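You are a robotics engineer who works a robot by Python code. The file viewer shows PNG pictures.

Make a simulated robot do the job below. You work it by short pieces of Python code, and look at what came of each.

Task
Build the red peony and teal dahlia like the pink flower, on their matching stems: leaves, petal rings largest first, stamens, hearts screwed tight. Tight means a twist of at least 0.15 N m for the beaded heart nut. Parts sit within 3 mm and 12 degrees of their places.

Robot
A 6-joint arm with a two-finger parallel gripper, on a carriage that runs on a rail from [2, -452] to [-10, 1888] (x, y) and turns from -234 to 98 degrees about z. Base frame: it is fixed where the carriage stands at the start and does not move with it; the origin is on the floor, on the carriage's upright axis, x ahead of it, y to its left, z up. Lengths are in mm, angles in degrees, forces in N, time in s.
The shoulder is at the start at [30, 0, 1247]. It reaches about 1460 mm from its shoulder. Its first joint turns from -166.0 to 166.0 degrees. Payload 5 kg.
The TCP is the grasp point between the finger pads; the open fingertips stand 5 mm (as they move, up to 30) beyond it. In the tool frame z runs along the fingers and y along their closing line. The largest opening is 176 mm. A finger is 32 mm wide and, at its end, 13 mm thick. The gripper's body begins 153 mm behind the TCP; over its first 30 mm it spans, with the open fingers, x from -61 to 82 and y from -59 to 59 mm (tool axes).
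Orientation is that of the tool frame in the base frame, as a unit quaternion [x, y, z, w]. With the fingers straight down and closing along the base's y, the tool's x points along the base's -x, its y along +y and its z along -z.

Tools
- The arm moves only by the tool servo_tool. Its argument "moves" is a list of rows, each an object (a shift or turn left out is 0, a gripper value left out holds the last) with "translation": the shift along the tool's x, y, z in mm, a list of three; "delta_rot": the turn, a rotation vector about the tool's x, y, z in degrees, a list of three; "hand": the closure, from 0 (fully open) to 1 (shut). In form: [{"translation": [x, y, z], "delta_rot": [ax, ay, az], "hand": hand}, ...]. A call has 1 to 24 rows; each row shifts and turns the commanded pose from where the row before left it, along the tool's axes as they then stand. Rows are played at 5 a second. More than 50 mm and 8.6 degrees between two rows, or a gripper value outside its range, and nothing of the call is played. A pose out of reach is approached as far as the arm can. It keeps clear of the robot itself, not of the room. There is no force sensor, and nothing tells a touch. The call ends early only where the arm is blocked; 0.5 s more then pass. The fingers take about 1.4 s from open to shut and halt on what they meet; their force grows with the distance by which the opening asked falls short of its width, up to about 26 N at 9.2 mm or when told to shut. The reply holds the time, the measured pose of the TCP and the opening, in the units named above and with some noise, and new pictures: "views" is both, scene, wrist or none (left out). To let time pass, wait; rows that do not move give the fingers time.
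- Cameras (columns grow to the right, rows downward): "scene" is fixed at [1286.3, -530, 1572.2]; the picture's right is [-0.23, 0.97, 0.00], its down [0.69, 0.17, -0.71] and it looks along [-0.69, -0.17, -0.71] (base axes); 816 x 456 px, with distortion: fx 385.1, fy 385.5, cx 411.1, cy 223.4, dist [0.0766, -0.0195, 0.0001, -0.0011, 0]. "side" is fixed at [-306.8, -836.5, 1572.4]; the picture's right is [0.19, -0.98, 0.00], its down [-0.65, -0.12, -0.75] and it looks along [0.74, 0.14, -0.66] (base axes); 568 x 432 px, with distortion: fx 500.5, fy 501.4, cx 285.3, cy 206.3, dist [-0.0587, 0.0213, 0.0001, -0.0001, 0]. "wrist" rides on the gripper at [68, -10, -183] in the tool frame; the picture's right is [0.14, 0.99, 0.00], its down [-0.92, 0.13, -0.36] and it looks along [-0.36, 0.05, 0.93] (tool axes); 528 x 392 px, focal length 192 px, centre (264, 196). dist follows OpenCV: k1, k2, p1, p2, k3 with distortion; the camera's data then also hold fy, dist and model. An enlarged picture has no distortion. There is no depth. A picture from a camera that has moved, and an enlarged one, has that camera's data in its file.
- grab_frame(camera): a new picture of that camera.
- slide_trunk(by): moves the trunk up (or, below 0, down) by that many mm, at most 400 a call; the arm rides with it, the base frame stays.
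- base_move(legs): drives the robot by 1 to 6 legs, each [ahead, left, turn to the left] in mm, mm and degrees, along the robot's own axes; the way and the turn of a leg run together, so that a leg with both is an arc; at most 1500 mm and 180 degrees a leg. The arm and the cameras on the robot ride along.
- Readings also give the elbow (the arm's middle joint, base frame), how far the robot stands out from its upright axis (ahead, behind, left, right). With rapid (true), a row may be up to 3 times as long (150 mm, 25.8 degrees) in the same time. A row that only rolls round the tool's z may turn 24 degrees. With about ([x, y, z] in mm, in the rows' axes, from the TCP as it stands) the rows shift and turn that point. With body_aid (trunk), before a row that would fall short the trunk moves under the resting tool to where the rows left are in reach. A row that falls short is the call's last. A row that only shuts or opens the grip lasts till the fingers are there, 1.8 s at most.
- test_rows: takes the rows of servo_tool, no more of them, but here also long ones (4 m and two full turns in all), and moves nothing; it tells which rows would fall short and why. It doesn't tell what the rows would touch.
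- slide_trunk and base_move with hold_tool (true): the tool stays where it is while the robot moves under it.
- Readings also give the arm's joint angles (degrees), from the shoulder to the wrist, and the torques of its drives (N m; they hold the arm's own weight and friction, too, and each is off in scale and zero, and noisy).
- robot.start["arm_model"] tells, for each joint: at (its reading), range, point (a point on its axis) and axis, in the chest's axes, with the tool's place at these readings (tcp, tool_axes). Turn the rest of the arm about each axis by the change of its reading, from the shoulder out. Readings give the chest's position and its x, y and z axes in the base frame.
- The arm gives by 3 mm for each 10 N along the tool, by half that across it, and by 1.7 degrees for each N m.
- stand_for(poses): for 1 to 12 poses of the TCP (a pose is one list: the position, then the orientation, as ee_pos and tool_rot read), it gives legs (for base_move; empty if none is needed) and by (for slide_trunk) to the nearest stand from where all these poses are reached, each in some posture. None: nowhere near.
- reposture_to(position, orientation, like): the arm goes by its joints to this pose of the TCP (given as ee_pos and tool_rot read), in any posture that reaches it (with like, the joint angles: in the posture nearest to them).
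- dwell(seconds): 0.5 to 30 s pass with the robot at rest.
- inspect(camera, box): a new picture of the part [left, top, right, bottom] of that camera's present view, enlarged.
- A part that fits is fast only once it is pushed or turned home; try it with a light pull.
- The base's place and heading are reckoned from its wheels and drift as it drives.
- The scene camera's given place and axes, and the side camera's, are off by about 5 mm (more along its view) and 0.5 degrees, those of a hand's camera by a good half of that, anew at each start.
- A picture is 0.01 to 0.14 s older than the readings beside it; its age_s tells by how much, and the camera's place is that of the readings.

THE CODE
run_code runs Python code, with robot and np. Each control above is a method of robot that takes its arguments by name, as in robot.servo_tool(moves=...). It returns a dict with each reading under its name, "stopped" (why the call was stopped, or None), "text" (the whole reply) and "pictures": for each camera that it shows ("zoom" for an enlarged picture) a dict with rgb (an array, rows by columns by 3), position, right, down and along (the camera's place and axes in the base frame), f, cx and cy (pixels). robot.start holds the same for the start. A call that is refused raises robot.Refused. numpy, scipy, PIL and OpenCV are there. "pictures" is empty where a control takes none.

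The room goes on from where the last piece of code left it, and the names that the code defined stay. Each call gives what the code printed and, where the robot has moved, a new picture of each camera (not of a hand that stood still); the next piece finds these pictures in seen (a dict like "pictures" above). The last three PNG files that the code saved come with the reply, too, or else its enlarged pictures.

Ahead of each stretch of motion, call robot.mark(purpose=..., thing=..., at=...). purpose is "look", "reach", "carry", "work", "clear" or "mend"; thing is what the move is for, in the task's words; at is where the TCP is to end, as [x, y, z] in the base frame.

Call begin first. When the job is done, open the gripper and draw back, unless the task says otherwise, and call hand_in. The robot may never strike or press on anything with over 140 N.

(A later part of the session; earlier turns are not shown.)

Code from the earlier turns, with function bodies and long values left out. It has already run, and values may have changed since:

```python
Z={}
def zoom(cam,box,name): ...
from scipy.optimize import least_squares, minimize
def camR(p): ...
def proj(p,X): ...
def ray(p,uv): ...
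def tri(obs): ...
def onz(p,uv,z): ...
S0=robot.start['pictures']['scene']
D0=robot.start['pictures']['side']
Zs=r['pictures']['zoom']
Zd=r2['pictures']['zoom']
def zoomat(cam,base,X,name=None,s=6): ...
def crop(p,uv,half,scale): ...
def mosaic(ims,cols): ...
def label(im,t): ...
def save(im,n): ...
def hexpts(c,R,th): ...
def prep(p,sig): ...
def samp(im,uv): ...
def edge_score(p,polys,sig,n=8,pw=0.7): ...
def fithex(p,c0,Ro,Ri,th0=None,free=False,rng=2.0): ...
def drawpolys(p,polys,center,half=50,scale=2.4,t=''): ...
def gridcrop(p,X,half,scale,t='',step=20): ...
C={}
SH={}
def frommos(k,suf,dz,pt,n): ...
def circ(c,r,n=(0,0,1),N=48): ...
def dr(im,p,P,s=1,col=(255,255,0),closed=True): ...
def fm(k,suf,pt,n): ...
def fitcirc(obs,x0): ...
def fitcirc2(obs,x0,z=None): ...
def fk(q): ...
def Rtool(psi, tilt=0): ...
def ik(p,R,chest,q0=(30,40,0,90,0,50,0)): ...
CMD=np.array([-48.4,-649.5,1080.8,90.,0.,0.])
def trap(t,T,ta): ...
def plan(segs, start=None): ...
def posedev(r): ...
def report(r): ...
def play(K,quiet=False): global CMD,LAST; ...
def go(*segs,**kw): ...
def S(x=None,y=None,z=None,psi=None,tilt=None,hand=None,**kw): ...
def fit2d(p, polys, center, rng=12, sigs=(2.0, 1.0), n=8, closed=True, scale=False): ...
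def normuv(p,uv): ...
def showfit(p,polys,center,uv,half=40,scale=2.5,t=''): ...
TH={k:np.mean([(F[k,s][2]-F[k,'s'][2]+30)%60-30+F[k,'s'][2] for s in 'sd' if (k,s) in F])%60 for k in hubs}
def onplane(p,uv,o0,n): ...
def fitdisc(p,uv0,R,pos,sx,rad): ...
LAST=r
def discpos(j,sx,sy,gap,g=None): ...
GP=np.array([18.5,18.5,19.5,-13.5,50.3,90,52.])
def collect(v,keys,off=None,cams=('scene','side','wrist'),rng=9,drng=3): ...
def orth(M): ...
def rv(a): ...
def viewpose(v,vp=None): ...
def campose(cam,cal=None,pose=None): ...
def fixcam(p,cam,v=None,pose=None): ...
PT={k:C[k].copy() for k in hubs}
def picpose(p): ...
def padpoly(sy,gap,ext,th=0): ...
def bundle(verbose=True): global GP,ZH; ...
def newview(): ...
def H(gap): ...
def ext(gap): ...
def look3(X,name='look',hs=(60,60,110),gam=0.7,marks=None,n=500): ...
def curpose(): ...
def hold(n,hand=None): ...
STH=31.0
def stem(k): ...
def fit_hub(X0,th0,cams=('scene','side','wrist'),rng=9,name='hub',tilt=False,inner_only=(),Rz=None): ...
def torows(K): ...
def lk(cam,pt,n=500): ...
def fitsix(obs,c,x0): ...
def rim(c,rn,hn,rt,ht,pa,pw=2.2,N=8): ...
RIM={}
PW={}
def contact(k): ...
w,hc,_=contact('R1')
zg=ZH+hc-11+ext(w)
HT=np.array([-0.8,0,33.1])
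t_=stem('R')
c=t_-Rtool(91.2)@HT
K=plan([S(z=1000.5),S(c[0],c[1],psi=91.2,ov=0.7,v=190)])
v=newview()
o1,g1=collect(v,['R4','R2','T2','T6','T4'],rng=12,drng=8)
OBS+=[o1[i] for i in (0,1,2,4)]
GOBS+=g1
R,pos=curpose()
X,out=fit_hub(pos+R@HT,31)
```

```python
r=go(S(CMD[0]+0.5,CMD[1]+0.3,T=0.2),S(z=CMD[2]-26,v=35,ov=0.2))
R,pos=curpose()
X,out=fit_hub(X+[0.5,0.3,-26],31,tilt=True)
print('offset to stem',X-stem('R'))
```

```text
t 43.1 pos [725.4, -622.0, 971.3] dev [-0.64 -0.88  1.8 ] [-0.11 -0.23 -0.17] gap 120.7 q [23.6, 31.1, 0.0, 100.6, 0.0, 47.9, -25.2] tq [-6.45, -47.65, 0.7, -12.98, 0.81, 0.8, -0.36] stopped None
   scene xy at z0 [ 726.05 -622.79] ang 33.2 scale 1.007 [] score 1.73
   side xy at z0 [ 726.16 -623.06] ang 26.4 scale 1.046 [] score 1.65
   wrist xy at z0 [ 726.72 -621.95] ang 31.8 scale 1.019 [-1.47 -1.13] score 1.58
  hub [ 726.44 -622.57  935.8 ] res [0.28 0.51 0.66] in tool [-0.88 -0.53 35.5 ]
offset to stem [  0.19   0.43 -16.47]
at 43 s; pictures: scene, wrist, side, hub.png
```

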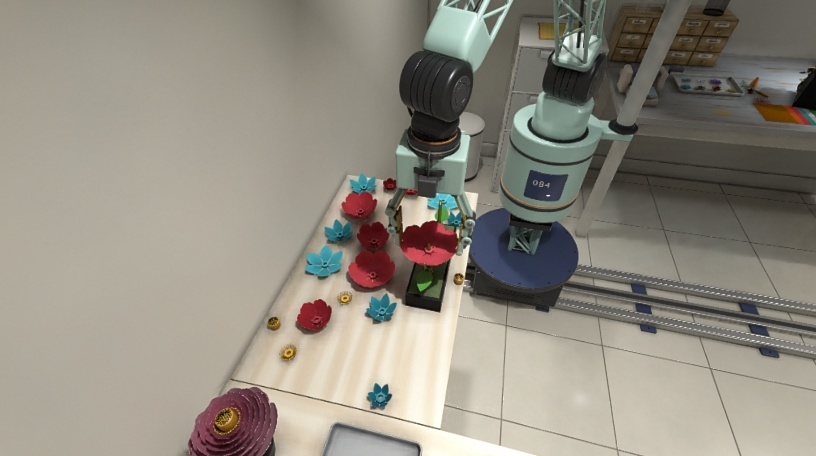

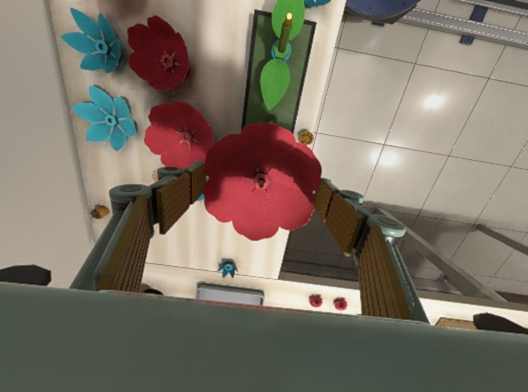

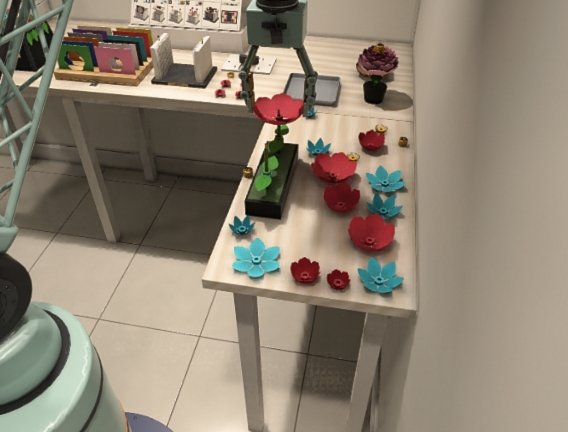

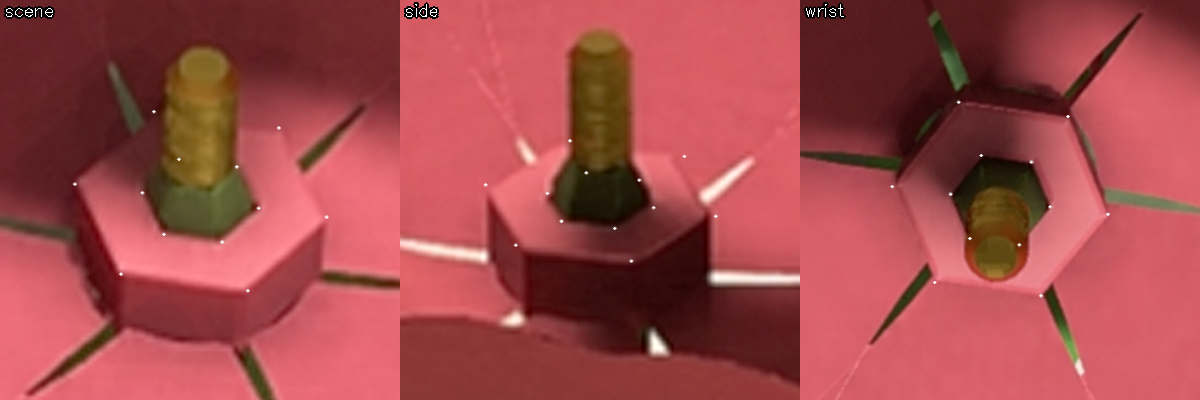

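```python
r=go(S(CMD[0]-0.2,CMD[1]-0.4,z=CMD[2]-46,v=70))
R,pos=curpose()
X,out=fit_hub(X+[-.2,-.4,-46],31,name='hub0')
robot.mark(purpose='clear',thing='largest red petal ring',at=list(CMD[:3]))
r=hold(2,H(134))
X2,out=fit_hub(np.r_[stem('R')[:2],886],31,rng=12)
print(X2[2]-PT['colR'][2])
```

```text
t 44.8 pos [725.1, -621.9, 925.8] dev [-0.74 -0.38  2.3 ] [-0.57 -0.35 -0.28] gap 120.7 q [23.4, 33.4, 0.0, 102.7, -0.4, 43.4, -24.7] tq [-7.1, -44.5, -0.19, -11.67, 1.57, 0.98, -0.04] stopped None
   scene xy at z0 [ 724.26 -622.36] ang 31.2 scale 0.998 [] score 1.58
   side xy at z0 [ 729.83 -621.58] ang 24.0 scale 1.059 [] score 1.24
   wrist xy at z0 [ 726.8 -622.1] ang 31.4 scale 1.023 [] score 1.11
  hub [ 726.14 -622.18  892.14] res [0.15 0.18 0.07] in tool [-0.84  0.03 33.67]
t 45.5 pos [723.1, -621.8, 924.5] dev [-2.74 -0.28  1.  ] [ 0.   -0.23 -0.4 ] gap 134.7 q [23.5, 33.6, 0.0, 102.6, 0.1, 43.6, -25.2] tq [-3.9, -47.46, -1.54, -13.77, 0.13, 0.25, -0.22] stopped None
   scene xy at z0 [ 727.06 -622.84] ang 29.5 scale 1.001 [] score 1.6
   side xy at z0 [ 724.68 -623.55] ang 26.1 scale 1.043 [] score 1.33
   wrist xy at z0 [ 724.27 -624.03] ang 31.1 scale 1.014 [] score 1.09
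  hub [ 725.41 -623.46  884.73] res [0.62 0.67 0.9 ] in tool [-2.11 -1.72 39.78]
15.719789846467734
at 46 s; pictures: scene, wrist, side, hub0.png, hub.png
```

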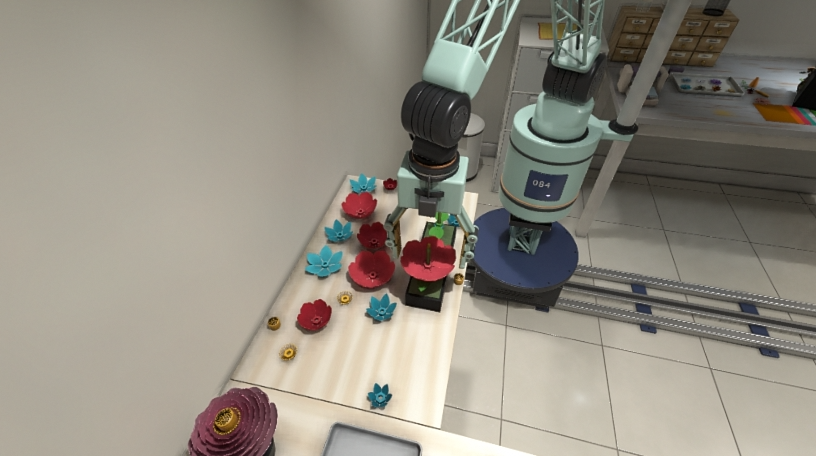

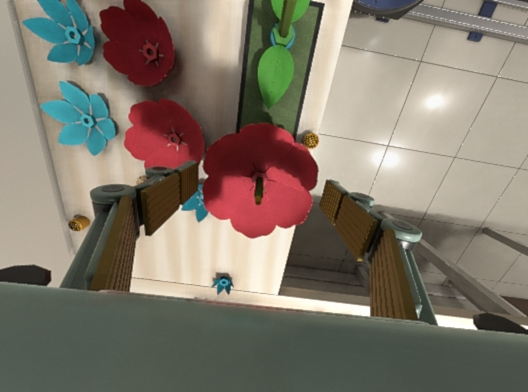

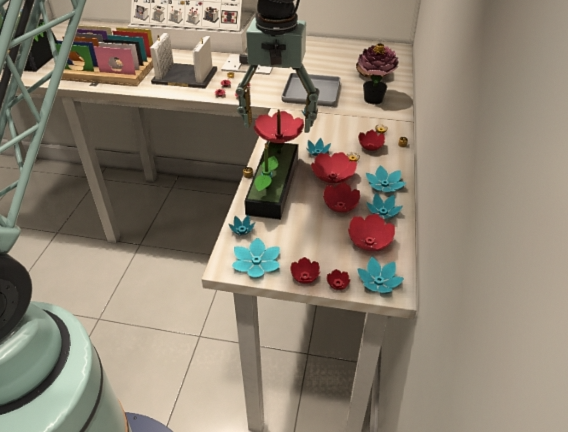

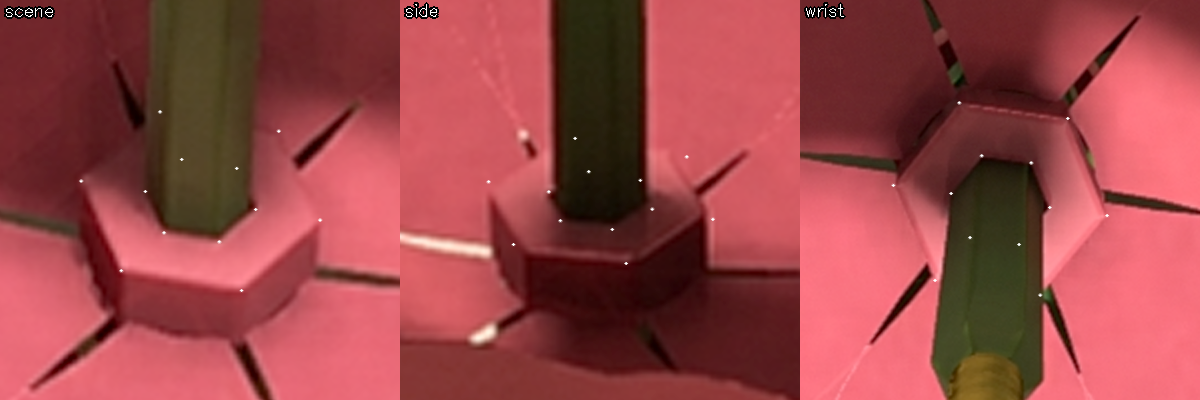

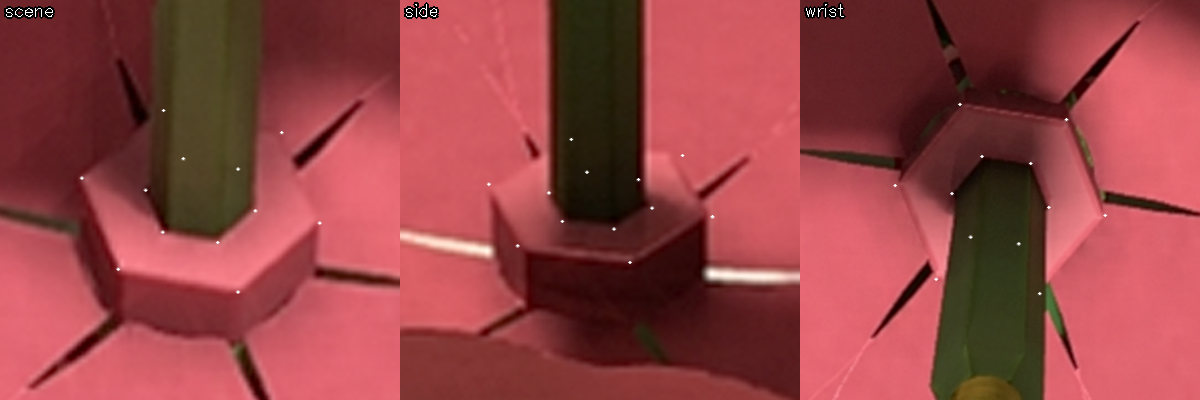

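```python
ims=[]
for i in range(1,8):
    k='T%d'%i; pa=TH[k]+(30 if i%2 else 0); rt,ht=SH[k][:2]
    ps=[fixcam(Z[k+'_s'],'scene')]+([fixcam(Z[k+'_d'],'side')] if i!=7 else [])
    f=lambda x,sig: -sum(edge_score(p,[rim(PT[k],x[0],x[1],rt,ht,pa,pw=x[2],N=10)],sig,n=2) for p in ps)
    best=min((f((a*rt,h,pw),1.8),a*rt,h,pw) for a in np.arange(.45,.8,.04) for h in np.arange(-7,6,2.) for pw in (1.0,1.3,1.6,2.0))
    o=minimize(f,best[1:],args=(1.2,),method='Nelder-Mead'); x=o.x
    RIM[k]=(x[0],x[1],rt,ht); PW[k]=x[2]; print(k,np.array(RIM[k]),round(x[2],2),np.array(contact(k)))
    for p in ps:
        half=[200,170,150,130,120,100,100][i-1]
        ims.append(showfit(p,[rim(PT[k],*RIM[k],pa,pw=x[2],N=14)],PT[k]+[0,0,10],proj(p,PT[k]+[0,0,10]),half,150/half,k))
save(mosaic(ims,5),'rims')
```

```text
T1 [37.67 -3.76 56.83  8.05] 1.18 [95.36  3.84 15.03]
T2 [36.04 -2.17 52.33 14.26] 1.13 [89.04  8.97 15.33]
T3 [32.88 -0.87 47.23 18.81] 1.07 [80.61 13.05 15.07]
T4 [29.43  0.55 42.26 20.2 ] 1.05 [72.66 15.92 15.42]
T5 [25.95  0.   35.86 21.08] 1.02 [62.15 18.36 15.16]
T6 [21.34 -0.21 30.39 18.  ] 1.06 [52.76 16.7  13.73]
T7 [18.22 -2.83 23.42 16.87] 1.01 [40.91 12.96  9.11]
at 46 s; pictures: rims.png
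```

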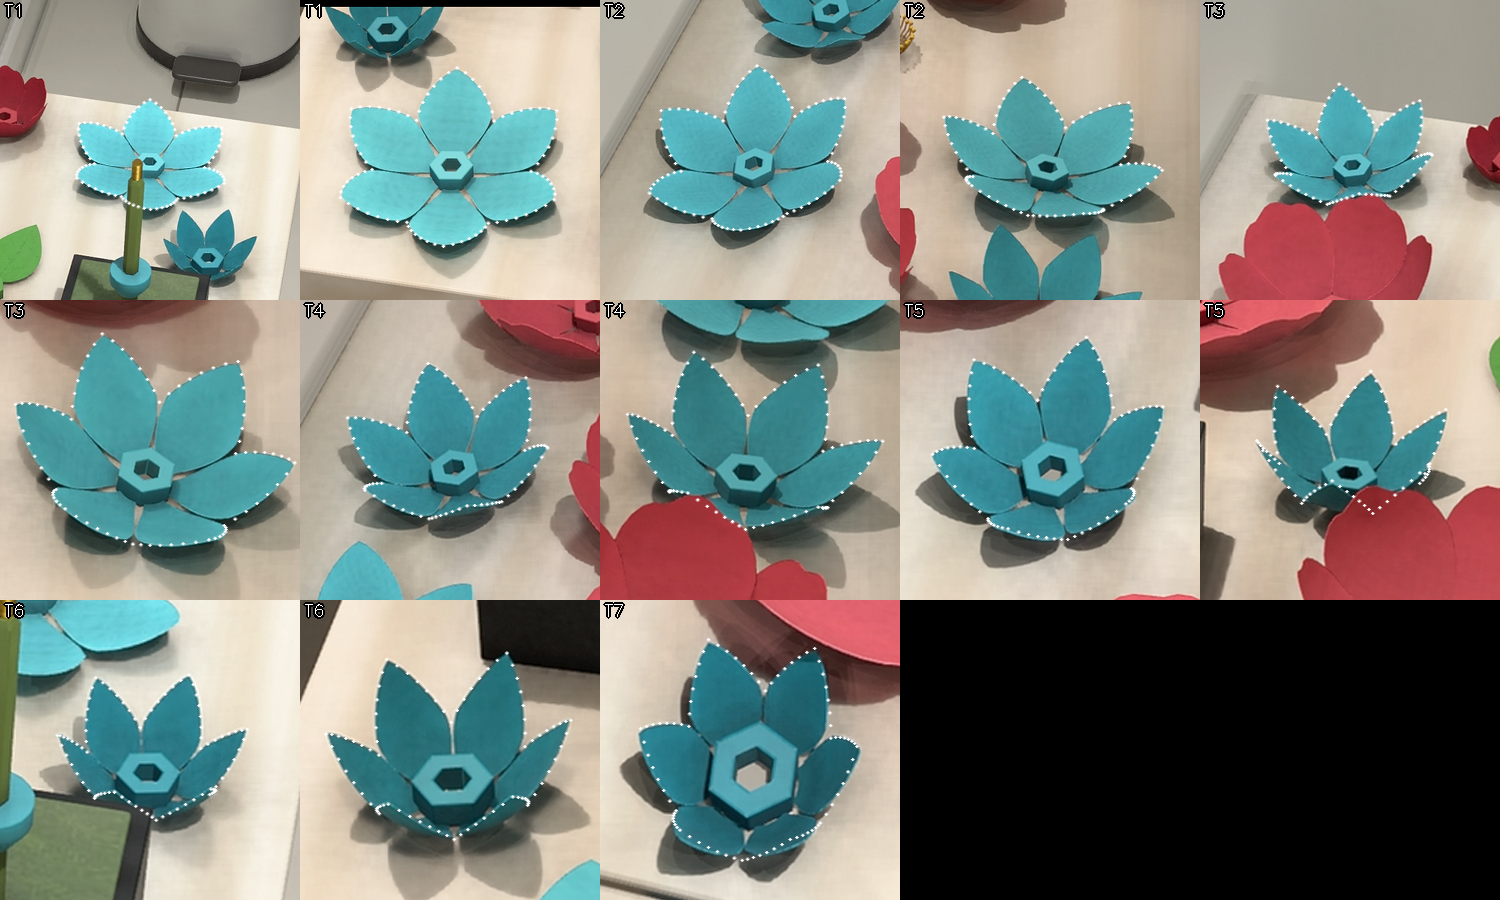

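```python
ZT=ZH-8
pT=fixcam(Z['stemT_side'],'side'); pR=fixcam(Z['stemR_scene'],'scene')
a=tri([(pT,(136,368)),(pR,(579,34))]); b=tri([(pT,(355,393)),(pR,(399,8))]); c_=tri([(pT,(462,24)),(pR,(272,448))]); print(a,b,c_)
print('wall',onz(fixcam(Z['wall1'],'side'),(204,430),ZT),onz(fixcam(Zs,'scene'),(211,335),ZT),onz(fixcam(Zd,'side'),(426,420),ZT))
WALL=-975.
for k in ('H1','H2'):
    pts={'H1':((686.05,-551.52),(684.68,-549.59)),'H2':((905.64,-940.76),(901.12,-940.72))}[k]
    X,e=tri([(fixcam(Z[k+'_s'],'scene'),proj(Z[k+'_s'],[*pts[0],795])),(fixcam(Z[k+'_d'],'side'),proj(Z[k+'_d'],[*pts[1],795]))]); print(k,X,e,X[2]-ZT); C[k]=X
def petang(k,th=None): return (TH[k] if th is None else th)+(30 if int(k[1])%2 else 0)
def cloud(k,c=None,th=None):
    if k[0]=='H':
        c=C[k] if c is None else c; return np.vstack([circ(c-[0,0,z],12.6,N=16) for z in (-2,0,6,12,18)])
    c=PT[k] if c is None else np.array(c)
    if k[0]=='S': return np.vstack([circ(c+[0,0,6],19.2,N=24),circ(c+[0,0,-2],16,N=24)])
    P=rim([0,0,0],*RIM[k],petang(k,th),pw=PW.get(k,2.2),N=12); out=[]
    for s in (1,.9,.8,.65,.5):
        Q=P.copy(); Q[:,:2]*=s; Q[:,2]=(P[:,2]+7)*s**3-7; out.append(Q+c)
    return np.vstack(out)
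gx,gy=np.meshgrid(np.arange(a[0][0],c_[0][0]+1,5),np.linspace(b[0][1],a[0][1],18)); PLANTER=np.stack([gx.ravel(),gy.ravel(),np.full(gx.size,a[0][2]+2)],-1)
def boxes(g):
    e=ext(g); B=[]
    for s in (-1,1):
        for (y0,y1,z0,z1,xh) in [(0,13,e-18,e,16),(0,20,e-36,e-18,16),(0,29,e-57,e-34,18),(0,30,e-107,e-57,18)]:
            ys=sorted([s*(g/2+y0),s*(g/2+y1)]); B.append(([-xh,ys[0],z0],[xh,ys[1],z1]))
    B.append(([-61,-59,-230],[61,59,-153])); B.append(([40,-27,-205],[84,7,-165]))
    return np.array(B,float)
def clear(P,p,R,g):
    Q=(P-p)@R; B=boxes(g); d=np.maximum(B[:,0][None]-Q[:,None],Q[:,None]-B[:,1][None])
    return float((np.linalg.norm(np.maximum(d,0),axis=2)+np.minimum(d.max(2),0)).min())
def wallclear(p,R,g):
    B=boxes(g); cs=np.array([[b[i][0],b[j][1],b[l][2]] for b in B for i in (0,1) for j in (0,1) for l in (0,1)])
    return min((p+cs@R.T)[:,1].min()-WALL,(p+R@[0,0,-333])[1]-85-WALL)
ORDER=[a_+str(i) for i in range(1,8) for a_ in 'RT']+['S1','S2','H1','H2']
DONE={'L1','L2','R1'}
def depth(k):
    w,hc,_=contact(k); return max(hc-(9 if k[0]=='T' else 10),-5.5)
for n,k in enumerate(ORDER[1:14],1):
    rest=np.vstack([cloud(j) for j in ORDER[n+1:]]+[PLANTER]); w=contact(k)[0]; out=[]
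    for psi in (petang(k)+30)%60+np.array([-60,0,60,120,180]):
        R=Rtool(psi); p=PT[k]+[0,0,depth(k)+ext(w)]
        out.append('%4.0f:%3.0f/%3.0f'%(psi,min(clear(rest,p,R,g) for g in (w,w+14)),wallclear(p,R,w+14)))
    print(k,round(w),round(depth(k)),' '.join(out))
```

```text
(array([ 528.01, -582.69,  823.92]), [0.12378842746847177, 0.12378842746831997]) (array([ 529.88, -666.45,  823.66]), [0.4437103824298803, 0.44371038242998373]) (array([ 779.05, -664.39,  823.2 ]), [0.3165740211445145, 0.3165740211444377])
wall [1214.76 -973.83  779.17] [1024.15 -968.25  779.17] [ 324.2  -974.53  779.17]
H1 [ 678.17 -552.29  797.38] [0.051006287170221834, 0.051006287170257326] 18.209660350659078
H2 [ 895.06 -940.27  796.74] [0.23112797182235312, 0.2311279718226076] 17.573016306288764
T1 95 -5  -20: 34/248   40: -0/248  100:  8/247  160: 34/245  220: -0/248
R2 110 17  -46: 12/124   14: -3/124   74: 10/115  134: 12/124  194: -3/124
T2 89 0  -12:  3/ -8   48: 23/ -8  108: 28/ -8  168:  3/-11  228: 23/ -8
R3 99 18  -38: 11/ 16   22:  3/ 16   82: 37/ 13  142: 11/ 16  202:  3/ 16
T3 81 4   -5: 39/-10   55: 26/-10  115:  0/-10  175: 39/-11  235: 26/-10
R4 86 13  -32: 33/ 92   28: 36/ 92   88: -5/ 92  148: 33/ 92  208: 36/ 92
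T4 73 7  -58:161/ -9    2:129/ -9   62:137/ -9  122:161/ -9  182:129/ -9
R5 72 12  -27:  9/ 37   33: 34/ 37   93: 22/ 37  153:  9/ 35  213: 34/ 37
T5 62 9  -33:  2/177   27: 45/177   87: 16/177  147:  2/177  207: 45/177
R6 59 7  -18: 30/140   42:  6/140  102: -5/140  162: 30/137  222:  6/140
T6 53 8  -44:  3/301   16: -3/301   76: 32/301  136:  3/301  196: -3/301
R7 46 0  -11:179/ 72   49:165/ 72  109:192/ 72  169:179/ 69  229:165/ 72
T7 41 4  -51:158/230    9:159/230   69:147/230  129:158/230  189:159/230
at 46 s; pictures: none, as the robot has not moved
```

```python
GR={'T1':(100,91,0),'R2':(134,121,0),'T2':(48,61,12),'R3':(82,91,0),'T3':(-5,91,9),'R4':(148,121,0),'T4':(2,61,9),'R5':(93,91,0),'T5':(87,91,0),'R6':(162,121,0),'T6':(76,61,0),'R7':(109,91,0),'T7':(69,91,0)}
COL={'R':'red','T':'teal'}
NUM={1:'largest',2:'second',3:'third',4:'fourth',5:'fifth',6:'sixth',7:'smallest'}
def nameof(k): return '%s %s petal ring'%(NUM[int(k[1])],COL[k[0]])
SEATED={'R':['R1'],'T':[]}
def seatz(n): return PT['colR'][2]+8*(n+1)
def flower(f): 
    P=[cloud(j,np.r_[stem(f)[:2],seatz(int(j[1]))],STH) for j in SEATED[f] if j[0]!='S']
    return np.vstack(P+[np.array([[*stem(f)[:2],z] for z in np.arange(870,953,4.)])])
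def scene_cloud(skip=()):
    return np.vstack([cloud(j) for j in ORDER if j not in DONE and j not in skip]+[PLANTER,flower('R'),flower('T')])
def pathclear(K,P,sub=3,i0=0):
    Kf=np.array([np.interp(np.linspace(0,len(K)-1,(len(K)-1)*sub+1),np.arange(len(K)),K[:,i]) for i in range(6)]).T[i0*sub:]
    cl=[clear(P,q[:3],Rtool(q[3],q[4]),176*(1-q[5])-.5) for q in Kf]; wl=[wallclear(q[:3],Rtool(q[3],q[4]),176*(1-q[5])-.5) for q in Kf]
    return round(min(cl),1),round(int(np.argmin(cl))/sub+i0,1),len(K)-1,round(min(wl),1)
def grasp_pose(k):
    w,hc,_=contact(k); psi=GR[k][0]; psi+=(petang(k)+30-psi+30)%60-30; tilt=GR[k][2]; R=Rtool(psi,tilt)
    tipc=PT[k]+[0,0,depth(k)]            # centre of the fingertips' edge
    up=hc-depth(k)
    p=tipc-R[:,2]*ext(w)-np.array([R[0,2],R[1,2],0])*(-up/np.cos(np.radians(tilt)))
    return p,psi,tilt,w
def reach(k,extra=14,run=True,zc=None):
    p,psi,tilt,w=grasp_pose(k); g0=LAST['finger_gap']
    zc=max(CMD[2],962+ext(g0)) if zc is None else zc
    P=scene_cloud(skip=(k,)); own=cloud(k)
    for ov in (0.9,0.8,0.7,0.6,0.5,0.4,0.2):
        K=plan([S(z=zc),S(p[0],p[1],psi=psi,tilt=tilt,hand=H(w+extra),ov=0.25),S(z=p[2],ov=ov,v=170)])
        a_=pathclear(K,P,i0=3); b_=pathclear(K,own)
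        end=clear(P,p,Rtool(psi,tilt),w+extra); endo=clear(own,p,Rtool(psi,tilt),w+extra)
        if a_[0]>=min(end-1.0,5) and b_[0]>=min(endo-1.5,5): break
    print('reach',k,p,round(psi,1),'ov',ov,'clear others',a_,'own',b_)
    if not run: return K
    robot.mark(purpose='reach',thing=nameof(k),at=[float(v) for v in p])
    r=play(K)
    R,pos=curpose(); X,out=fit_hub(PT[k],TH[k],cams=('scene','wrist'),name='hub0') if False else (None,None)
    print('hub in tool',R.T@(PT[k]-pos),'planned',Rtool(psi,tilt).T@(PT[k]-p))
    rt=RIM[k][2]; look3(PT[k]+[0,0,10],hs=(3.3*rt+40,3.3*rt+40,5.5*rt+60))
CMD[:2]+=[-1.1,-1.0]
reach('T1')
```

```text
reach T1 [ 391.75 -641.68  809.29] 100.2 ov 0.9 clear others (7.8, 15.7, 16, np.float64(246.8)) own (6.4, 15.0, 16, np.float64(246.8))
t 49.2 pos [391.9, -640.5, 809.9] dev [0.15 1.18 0.61] [ 0.    0.   -0.29] gap 110.5 q [41.6, 28.7, 0.0, 140.8, -0.3, 10.4, -51.1] tq [-2.9, -32.69, -0.7, -2.61, 0.45, 0.05, -0.36] stopped None
hub in tool [ 0.35 -1.13 22.74] planned [ 0.    0.   22.14]
at 49 s; pictures: scene, wrist, side, look.png
```

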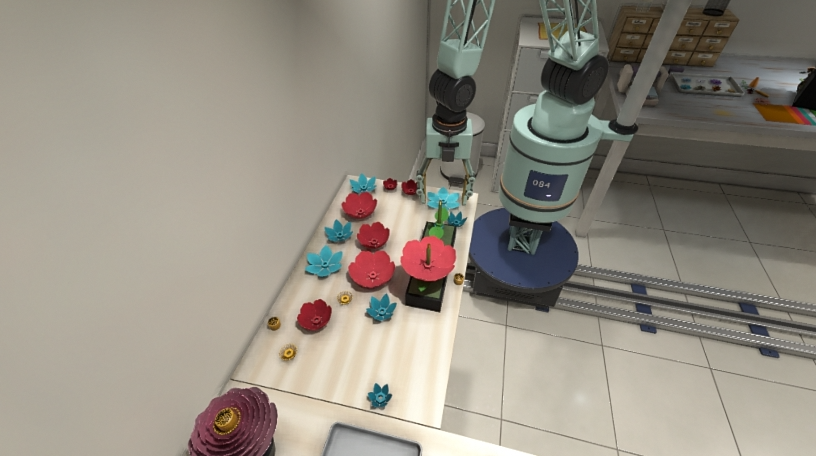

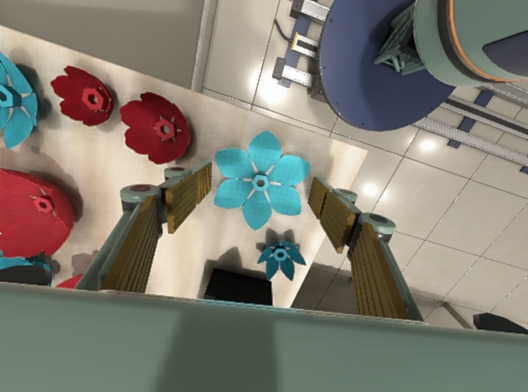

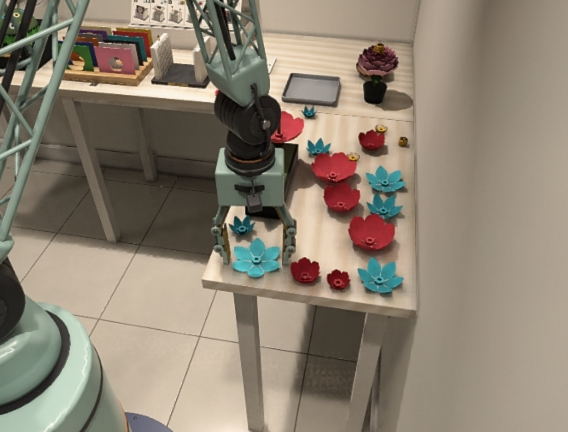

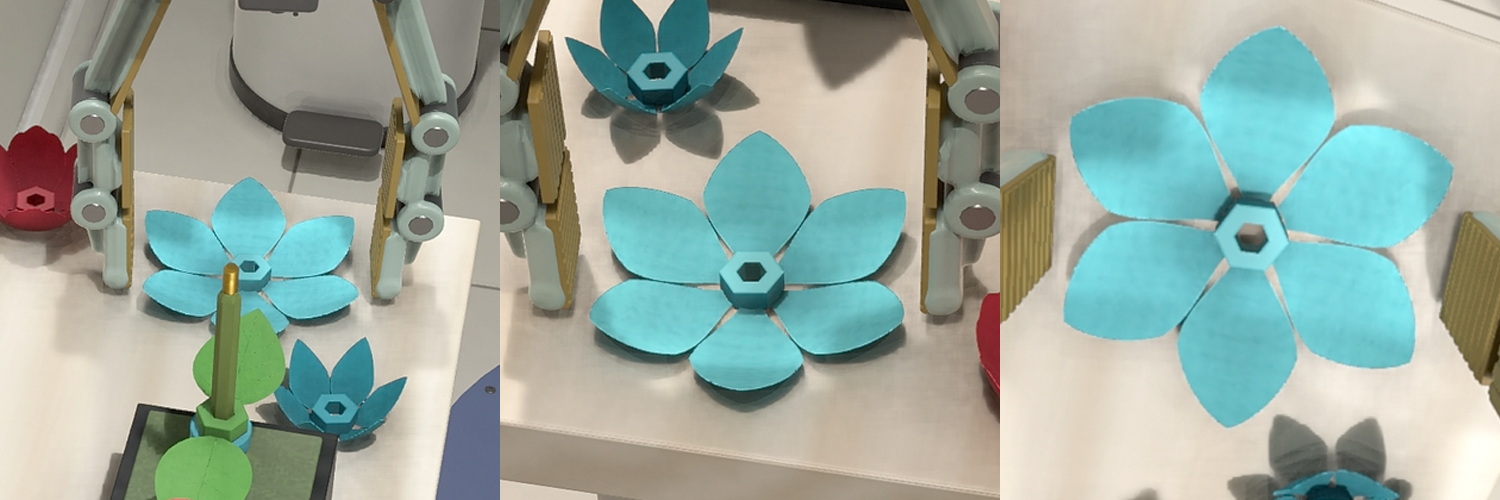

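```python
from scipy.spatial import cKDTree
ST_={}
def grab(k,sq=7,w=None,tol=3.5):
    w=contact(k)[0] if w is None else w
    K=plan([S(hand=H(w-sq),T=0.4)]); K=np.vstack([K,K[-1],K[-1]]); r=play(K)
    ST_['w']=r['finger_gap']; print('expected width',round(w,1),'got',r['finger_gap'])
    assert abs(r['finger_gap']-w)<tol
def carry(k,f=None,psi=None,hover=5.0,cams=('scene','side','wrist'),name=None):
    f=f or k[0]; R0_=Rtool(CMD[3],CMD[4]); ht=R0_.T@(PT[k]-CMD[:3]); ht[1]=0
    psi=GR[k][1] if psi is None else psi
    psi+=((STH-(TH[k]+psi-CMD[3])+30)%60-30)+0.26
    R1_=Rtool(psi,CMD[4]); p=stem(f)+[0,0,8+hover]-R1_@ht
    P=scene_cloud(skip=(k,)); tree=cKDTree(P); own=(np.vstack([cloud(k),circ(PT[k]-[0,0,8],10,N=12)])-PT[k])@R0_+ht
    for ov in (1.0,0.9,0.8,0.7,0.6,0.5,0.4,0.2):
        K=plan([S(z=p[2]+2),S(p[0],p[1],psi=psi,ov=ov,v=190),S(z=p[2],ov=0.3)])
        Kf=np.array([np.interp(np.linspace(0,len(K)-1,(len(K)-1)*3+1),np.arange(len(K)),K[:,i]) for i in range(6)]).T
        d=np.array([tree.query(q[:3]+own@Rtool(q[3],q[4]).T)[0].min() for q in Kf]); Kg=K.copy(); Kg[:,5]=H(ST_['w']); a_=pathclear(Kg,P)
        a0=clear(P,CMD[:3],R0_,ST_['w'])
        if d.min()>=min(d[0]-1,d[-1]-1.5,8) and d[:len(d)*2//3].min()>=min(d[0]-1,10) and a_[0]>=min(a0-1,8): break
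    print('carry',k,'ov',ov,'part clear',d.min().round(1),'hand clear',a_)
    robot.mark(purpose='carry',thing=name or nameof(k),at=[float(v) for v in (p+[0,0,seatz(int(k[1]) if k[0]!='S' else 8)-stem(f)[2]-8-hover])])
    r=play(K); DONE.add(k); ST_.update(k=k,f=f,ht=ht)
    return measure(cams)
def measure(cams=('scene','side','wrist'),rng=9):
    R,pos=curpose(); X,out=fit_hub(pos+R@ST_['ht'],STH,cams=cams,tilt=True,rng=rng)
    ST_.update(X=X,ang=(out['wrist'][2][2]-STH+30)%60-30,out=out); print('offset to stem',X-stem(ST_['f']),'angle',round(ST_['ang'],1)); 
    p=out['wrist'][0]; ST_['uvw']=normuv(p,out['wrist'][1])
    return X
grab('T1'); X=carry('T1')
```

```text
t 50.7 pos [392.0, -640.5, 810.0] dev [0.25 1.18 0.71] [ 0.    0.   -0.29] gap 95.2 q [41.6, 28.7, 0.0, 140.8, -0.3, 10.4, -51.1] tq [-3.49, -33.89, 0.12, -3.9, 0.34, 0.19, -0.2] stopped None
expected width 95.4 got 95.2
carry T1 ov 1.0 part clear 8.7 hand clear (12.0, 0.0, 10, np.float64(248.3))
t 53.2 pos [578.6, -624.6, 987.7] dev [-1.66 -0.59  0.29] [-0.    0.23 -0.23] gap 95.2 q [29.0, 21.2, 0.0, 116.4, -0.1, 42.6, -29.9] tq [-4.21, -35.62, 0.02, -13.06, 0.33, 0.34, -0.08] stopped None
   scene xy at z0 [ 579.35 -623.73] ang 31.4 scale 1.002 [] score 2.53
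   side xy at z0 [ 578.64 -623.99] ang 30.7 scale 0.996 [] score 2.83
   wrist xy at z0 [ 577.72 -624.6 ] ang 30.7 scale 1.001 [0.01 1.26] score 2.38
  hub [ 578.35 -624.14  965.15] res [0.45 0.52 0.65] in tool [ 0.15  0.46 22.55]
offset to stem [-1.91 -0.13 12.88] angle -0.3
at 53 s; pictures: scene, wrist, side, hub.png
```

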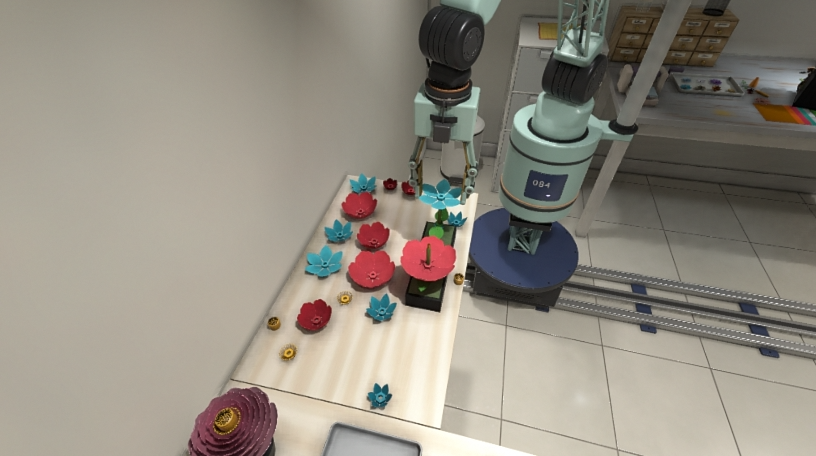

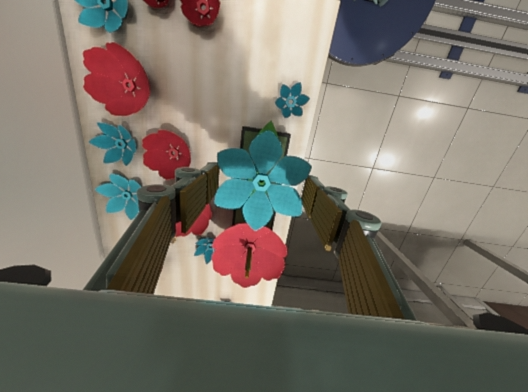

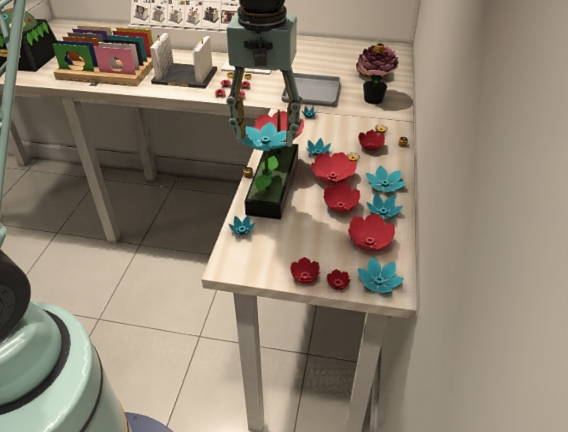

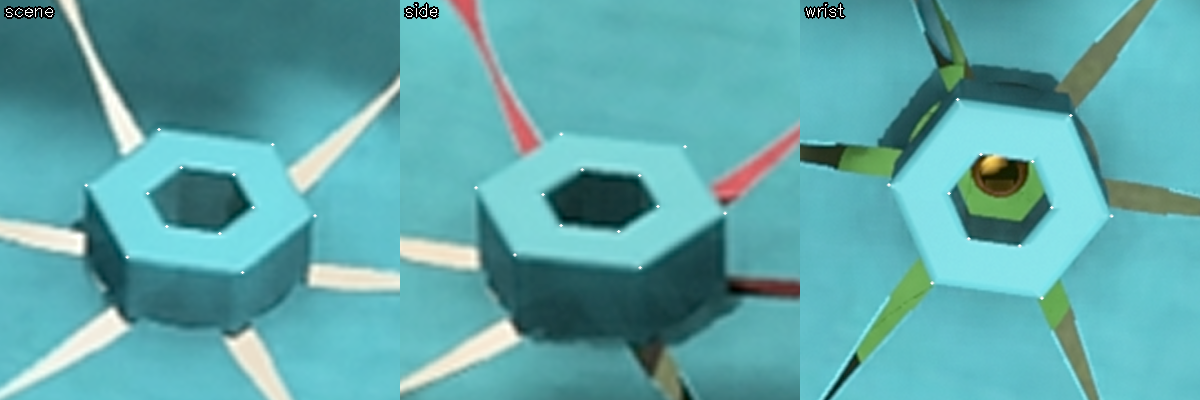

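```python
def bestX():
    out=ST_['out']; good=[c for c in ('scene','side') if out[c][3]>1.5 and abs(out[c][2][3]-1)<0.03]
    if len(good)==2:
        X,e=tri([(out[c][0],out[c][1]) for c in good])
        if max(e)<0.5: return 0.75*X+0.25*ST_['X']
    return ST_['X']
def handshift():
    # how far the hub has moved in the wrist picture since it was measured (mm across the view)
    R,pos=curpose(); Wb=robot.grab_frame(camera='wrist')['pictures']['wrist']
    p=fixcam(zoomat('wrist',fixcam(Wb,'wrist',pose=(R,pos)),pos+R@ST_['ht']),'wrist',pose=(R,pos))
    uv0=ST_['uvw']*p['f']+[p['cx'],p['cy']]; X=onz(p,uv0,(pos+R@ST_['ht'])[2]); polys=[hexpts(X,10.4,STH)]
    uv,s,x=fit2d(p,polys,X,rng=15); d=x*np.linalg.norm(X-p['position'])/p['f']
    save(showfit(p,polys,X,uv,half=120,scale=1.6),'hand'); return d,s
def thread(X=None,zto=934.5):
    X=bestX() if X is None else X; f=ST_['f']; d=X-stem(f); print('correct',-d[:2],-ST_['ang'])
    ST_['dz']=CMD[2]-X[2]
    da=-ST_['ang'] if abs(ST_['ang'])>1.0 else 0
    r=go(S(CMD[0]-d[0],CMD[1]-d[1],psi=CMD[3]+da,T=0.2),S(z=zto+ST_['dz'],v=35,ov=0.15))
    sh,s=handshift(); print('shift in hand',sh,round(s,2)); 
    assert np.linalg.norm(sh)<0.8
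def relheight(margin=2.5,opening=10):
    k,f=ST_['k'],ST_['f']; n=int(k[1]) if k[0]!='S' else 8; R=Rtool(CMD[3],CMD[4]); P=scene_cloud(); w=ST_['w']
    p=stem(f)-R@ST_['ht']
    for up in np.arange(1.5,20,0.5):
        p[2]=seatz(n)+up+ST_['dz']
        if min(clear(P,p,R,g) for g in (w,w+opening/2,w+opening))>=margin: break
    return p[2],up
def lower(opening=10,margin=2.5):
    k,f=ST_['k'],ST_['f']; n=int(k[1]) if k[0]!='S' else 8
    z,up=relheight(margin,opening); print('let go',up,'mm above its seat')
    if z<CMD[2]-0.5: r=go(S(z=z,v=70))
    robot.mark(purpose='clear',thing=nameof(k) if k[0]!='S' else 'stamens',at=[float(v) for v in CMD[:3]])
    r=hold(2,H(ST_['w']+opening)); SEATED[f].append(k)
    return seated(f,n)
def seated(f,n):
    X0=np.r_[stem(f)[:2],seatz(n)]; R,pos=curpose(); Wb=robot.grab_frame(camera='wrist')['pictures']['wrist']; ims=[]
    for cam,base in (('scene',S0),('side',D0),('wrist',Wb)):
        p=fixcam(zoomat(cam,fixcam(base,cam,pose=(R,pos)),X0),cam,pose=(R,pos)); zs=np.arange(-3,14,0.25)
        sc=[edge_score(p,[hexpts(X0+[0,0,z],r_,STH) for r_ in (10.4,4.8)],1.0) for z in zs]; i=int(np.argmax(sc))
        if cam!='wrist': print('  ',cam,'hub top above its seat',zs[i],'score',round(sc[i],2))
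        h=70 if cam!='wrist' else 160
        ims.append(showfit(p,[hexpts(X0,10.4,STH)],X0,proj(p,X0),half=h,scale=200/h,t=cam))
    save(mosaic(ims,3),'seat')
thread(); lower()
```

```text
correct [ 1.39 -0.1 ] 0.3272565660272093
t 54.9 pos [580.7, -624.4, 958.0] dev [-0.95 -0.29  1.34] [ 0.   -0.23 -0.34] gap 95.2 q [29.0, 23.2, 0.0, 118.1, 0.2, 38.6, -30.1] tq [-2.84, -35.91, -0.68, -11.6, 0.07, 0.21, -0.26] stopped None
shift in hand [ 0.01 -0.11] 1.64
let go 1.5 mm above its seat
t 56.4 pos [581.2, -623.4, 908.6] dev [-0.45  0.71 -0.07] [ 0.   -0.11 -0.34] gap 95.2 q [28.9, 26.6, 0.0, 120.0, 0.1, 33.3, -30.0] tq [-5.51, -38.46, -0.99, -13.0, 0.85, -0.73, -0.08] stopped None
t 57.4 pos [581.7, -623.3, 908.4] dev [ 0.05  0.81 -0.27] [ 0.   -0.11 -0.34] gap 106.4 q [28.9, 26.6, 0.0, 120.0, 0.1, 33.3, -29.9] tq [-4.38, -40.05, 1.07, -10.39, 0.15, 0.11, -0.29] stopped None
   scene hub top above its seat -0.25 score 1.78
   side hub top above its seat 0.5 score 1.69
at 57 s; pictures: scene, wrist, side, hand.png, seat.png
```

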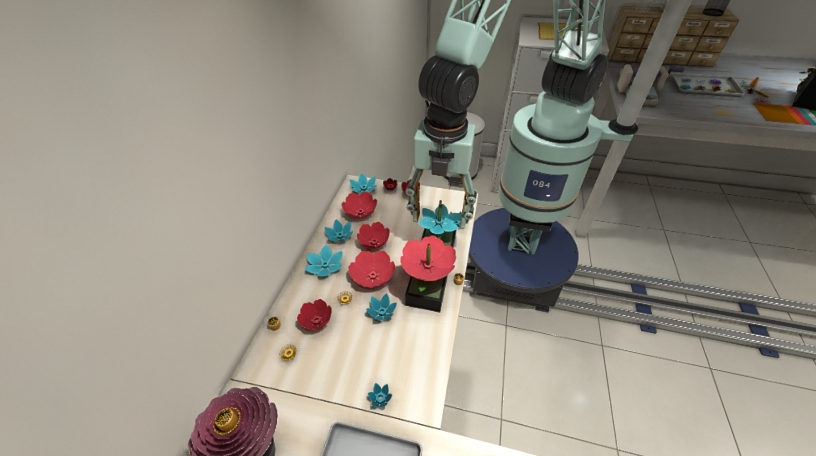

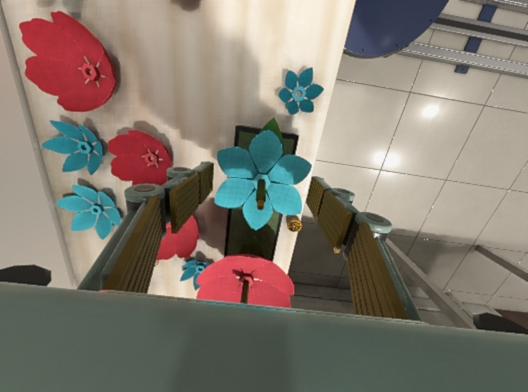

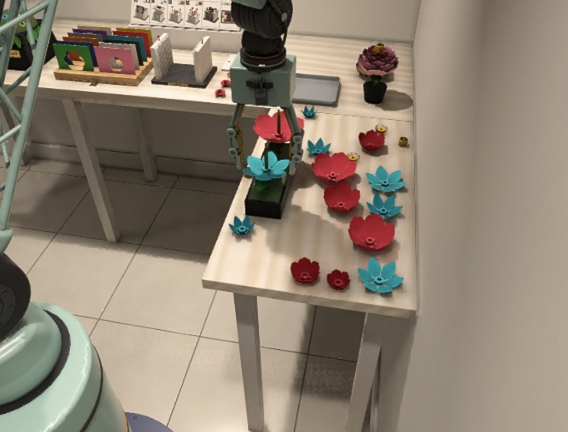

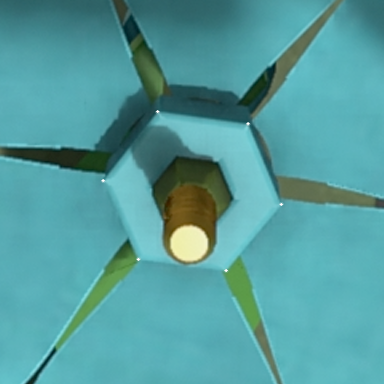

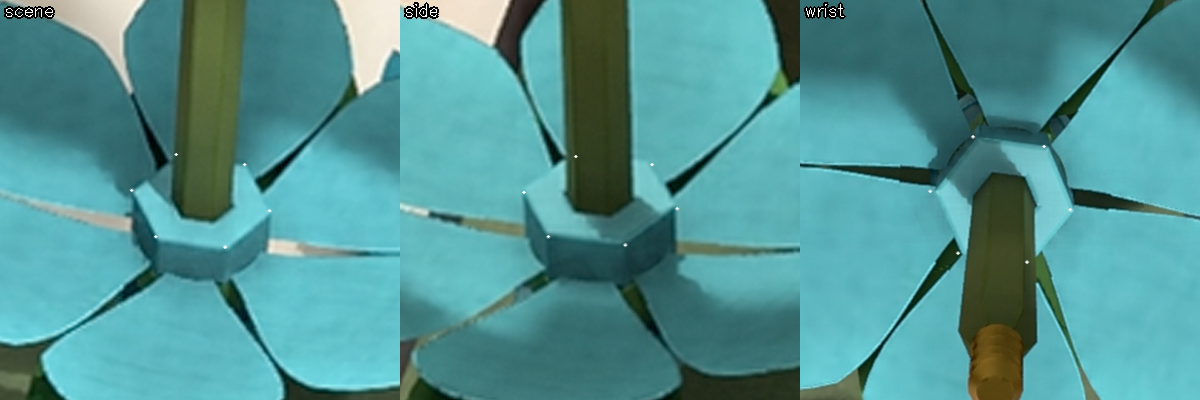

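```python
reach('R2')
```

```text
reach R2 [ 713.07 -766.07  829.38] 134.3 ov 0.9 clear others (13.7, 13.0, 13, np.float64(123.9)) own (7.0, 12.0, 13, np.float64(123.9))
t 60.6 pos [713.6, -765.5, 828.9] dev [ 0.53  0.57 -0.48] [ 0.09 -0.21 -0.  ] gap 124.1 q [33.2, 43.1, 0.0, 96.9, 0.4, 39.9, -77.9] tq [-4.69, -54.61, -0.03, -12.04, 0.13, 0.02, -0.28] stopped None
hub in tool [ 0.93  0.03 41.75] planned [ 0.    0.   42.23]
at 61 s; pictures: scene, wrist, side, look.png
```

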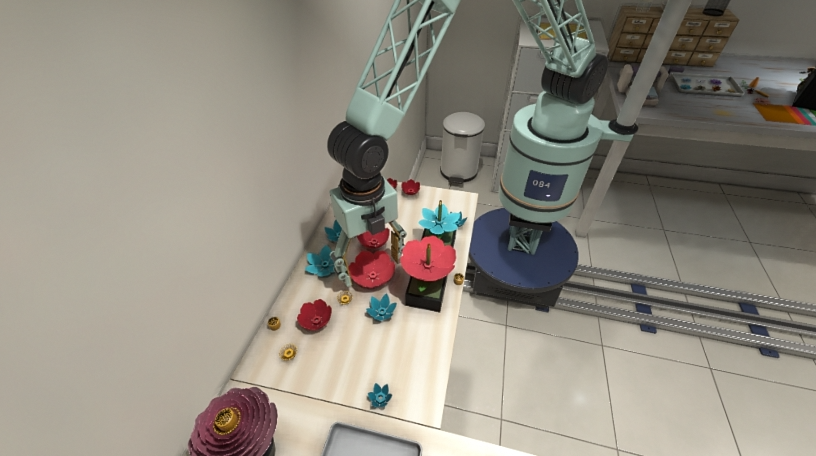

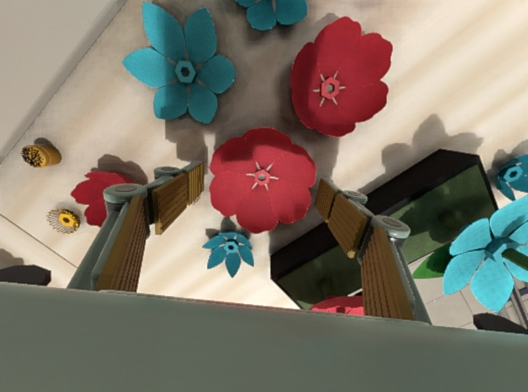

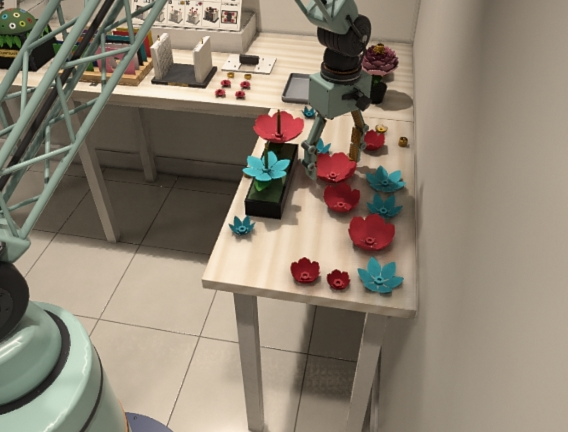

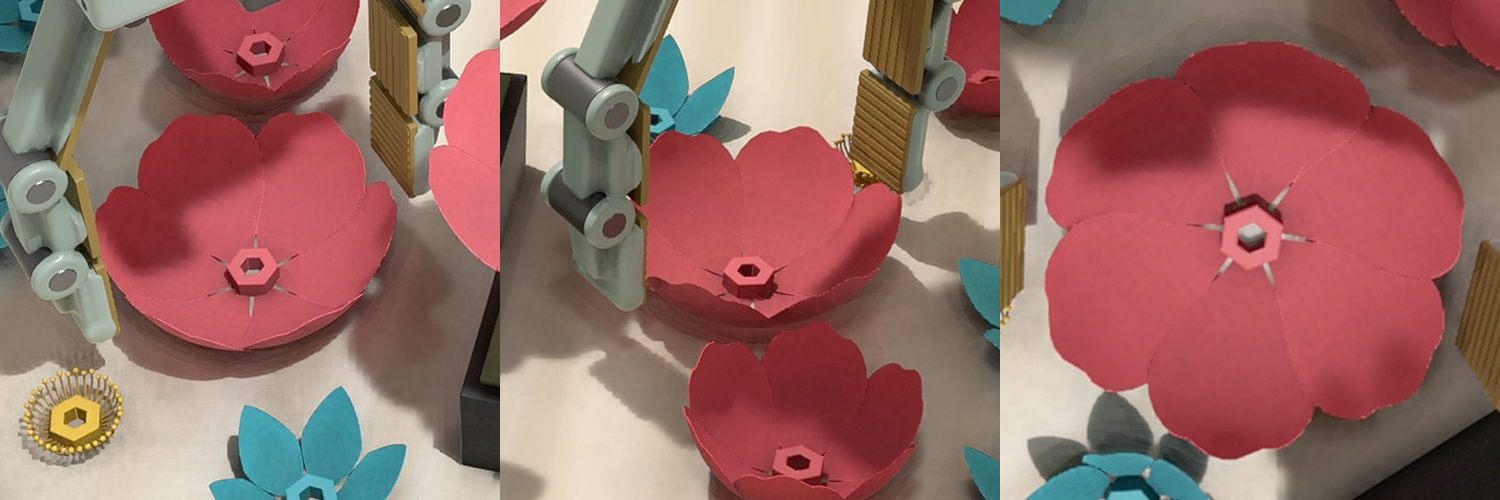

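```python
grab('R2'); X=carry('R2'); print(bestX()-stem('R'))
```

```text
t 62.4 pos [713.4, -765.5, 829.1] dev [ 0.33  0.57 -0.28] [ 0.13 -0.32 -0.51] gap 110.3 q [33.2, 43.1, 0.0, 96.9, 0.4, 39.9, -77.4] tq [-3.34, -55.06, -0.39, -11.22, 0.36, 0.22, -0.25] stopped None
expected width 110.1 got 110.3
carry R2 ov 0.8 part clear 8.3 hand clear (12.3, 0.0, 9, np.float64(123.9))
t 64.7 pos [726.8, -623.0, 1005.9] dev [ 0.56  0.01 -1.61] [-0.14  0.08 -0.3 ] gap 110.3 q [23.4, 29.6, 0.0, 98.3, -0.3, 52.2, -54.1] tq [-5.38, -46.45, -0.73, -16.3, 0.15, 0.11, -0.08] stopped None
   scene xy at z0 [ 725.24 -623.54] ang 31.5 scale 0.997 [] score 2.47
   side xy at z0 [ 726.08 -623.41] ang 31.2 scale 0.979 [] score 2.56
   wrist xy at z0 [ 725.4  -623.83] ang 31.3 scale 1.006 [-0.28  0.35] score 2.27
  hub [ 725.42 -623.64  963.93] res [0.14 0.14 0.24] in tool [ 1.41  0.23 41.97]
offset to stem [-0.83 -0.63 11.66] angle 0.3
[-0.74 -0.53 11.7 ]
at 65 s; pictures: scene, wrist, side, hub.png
```

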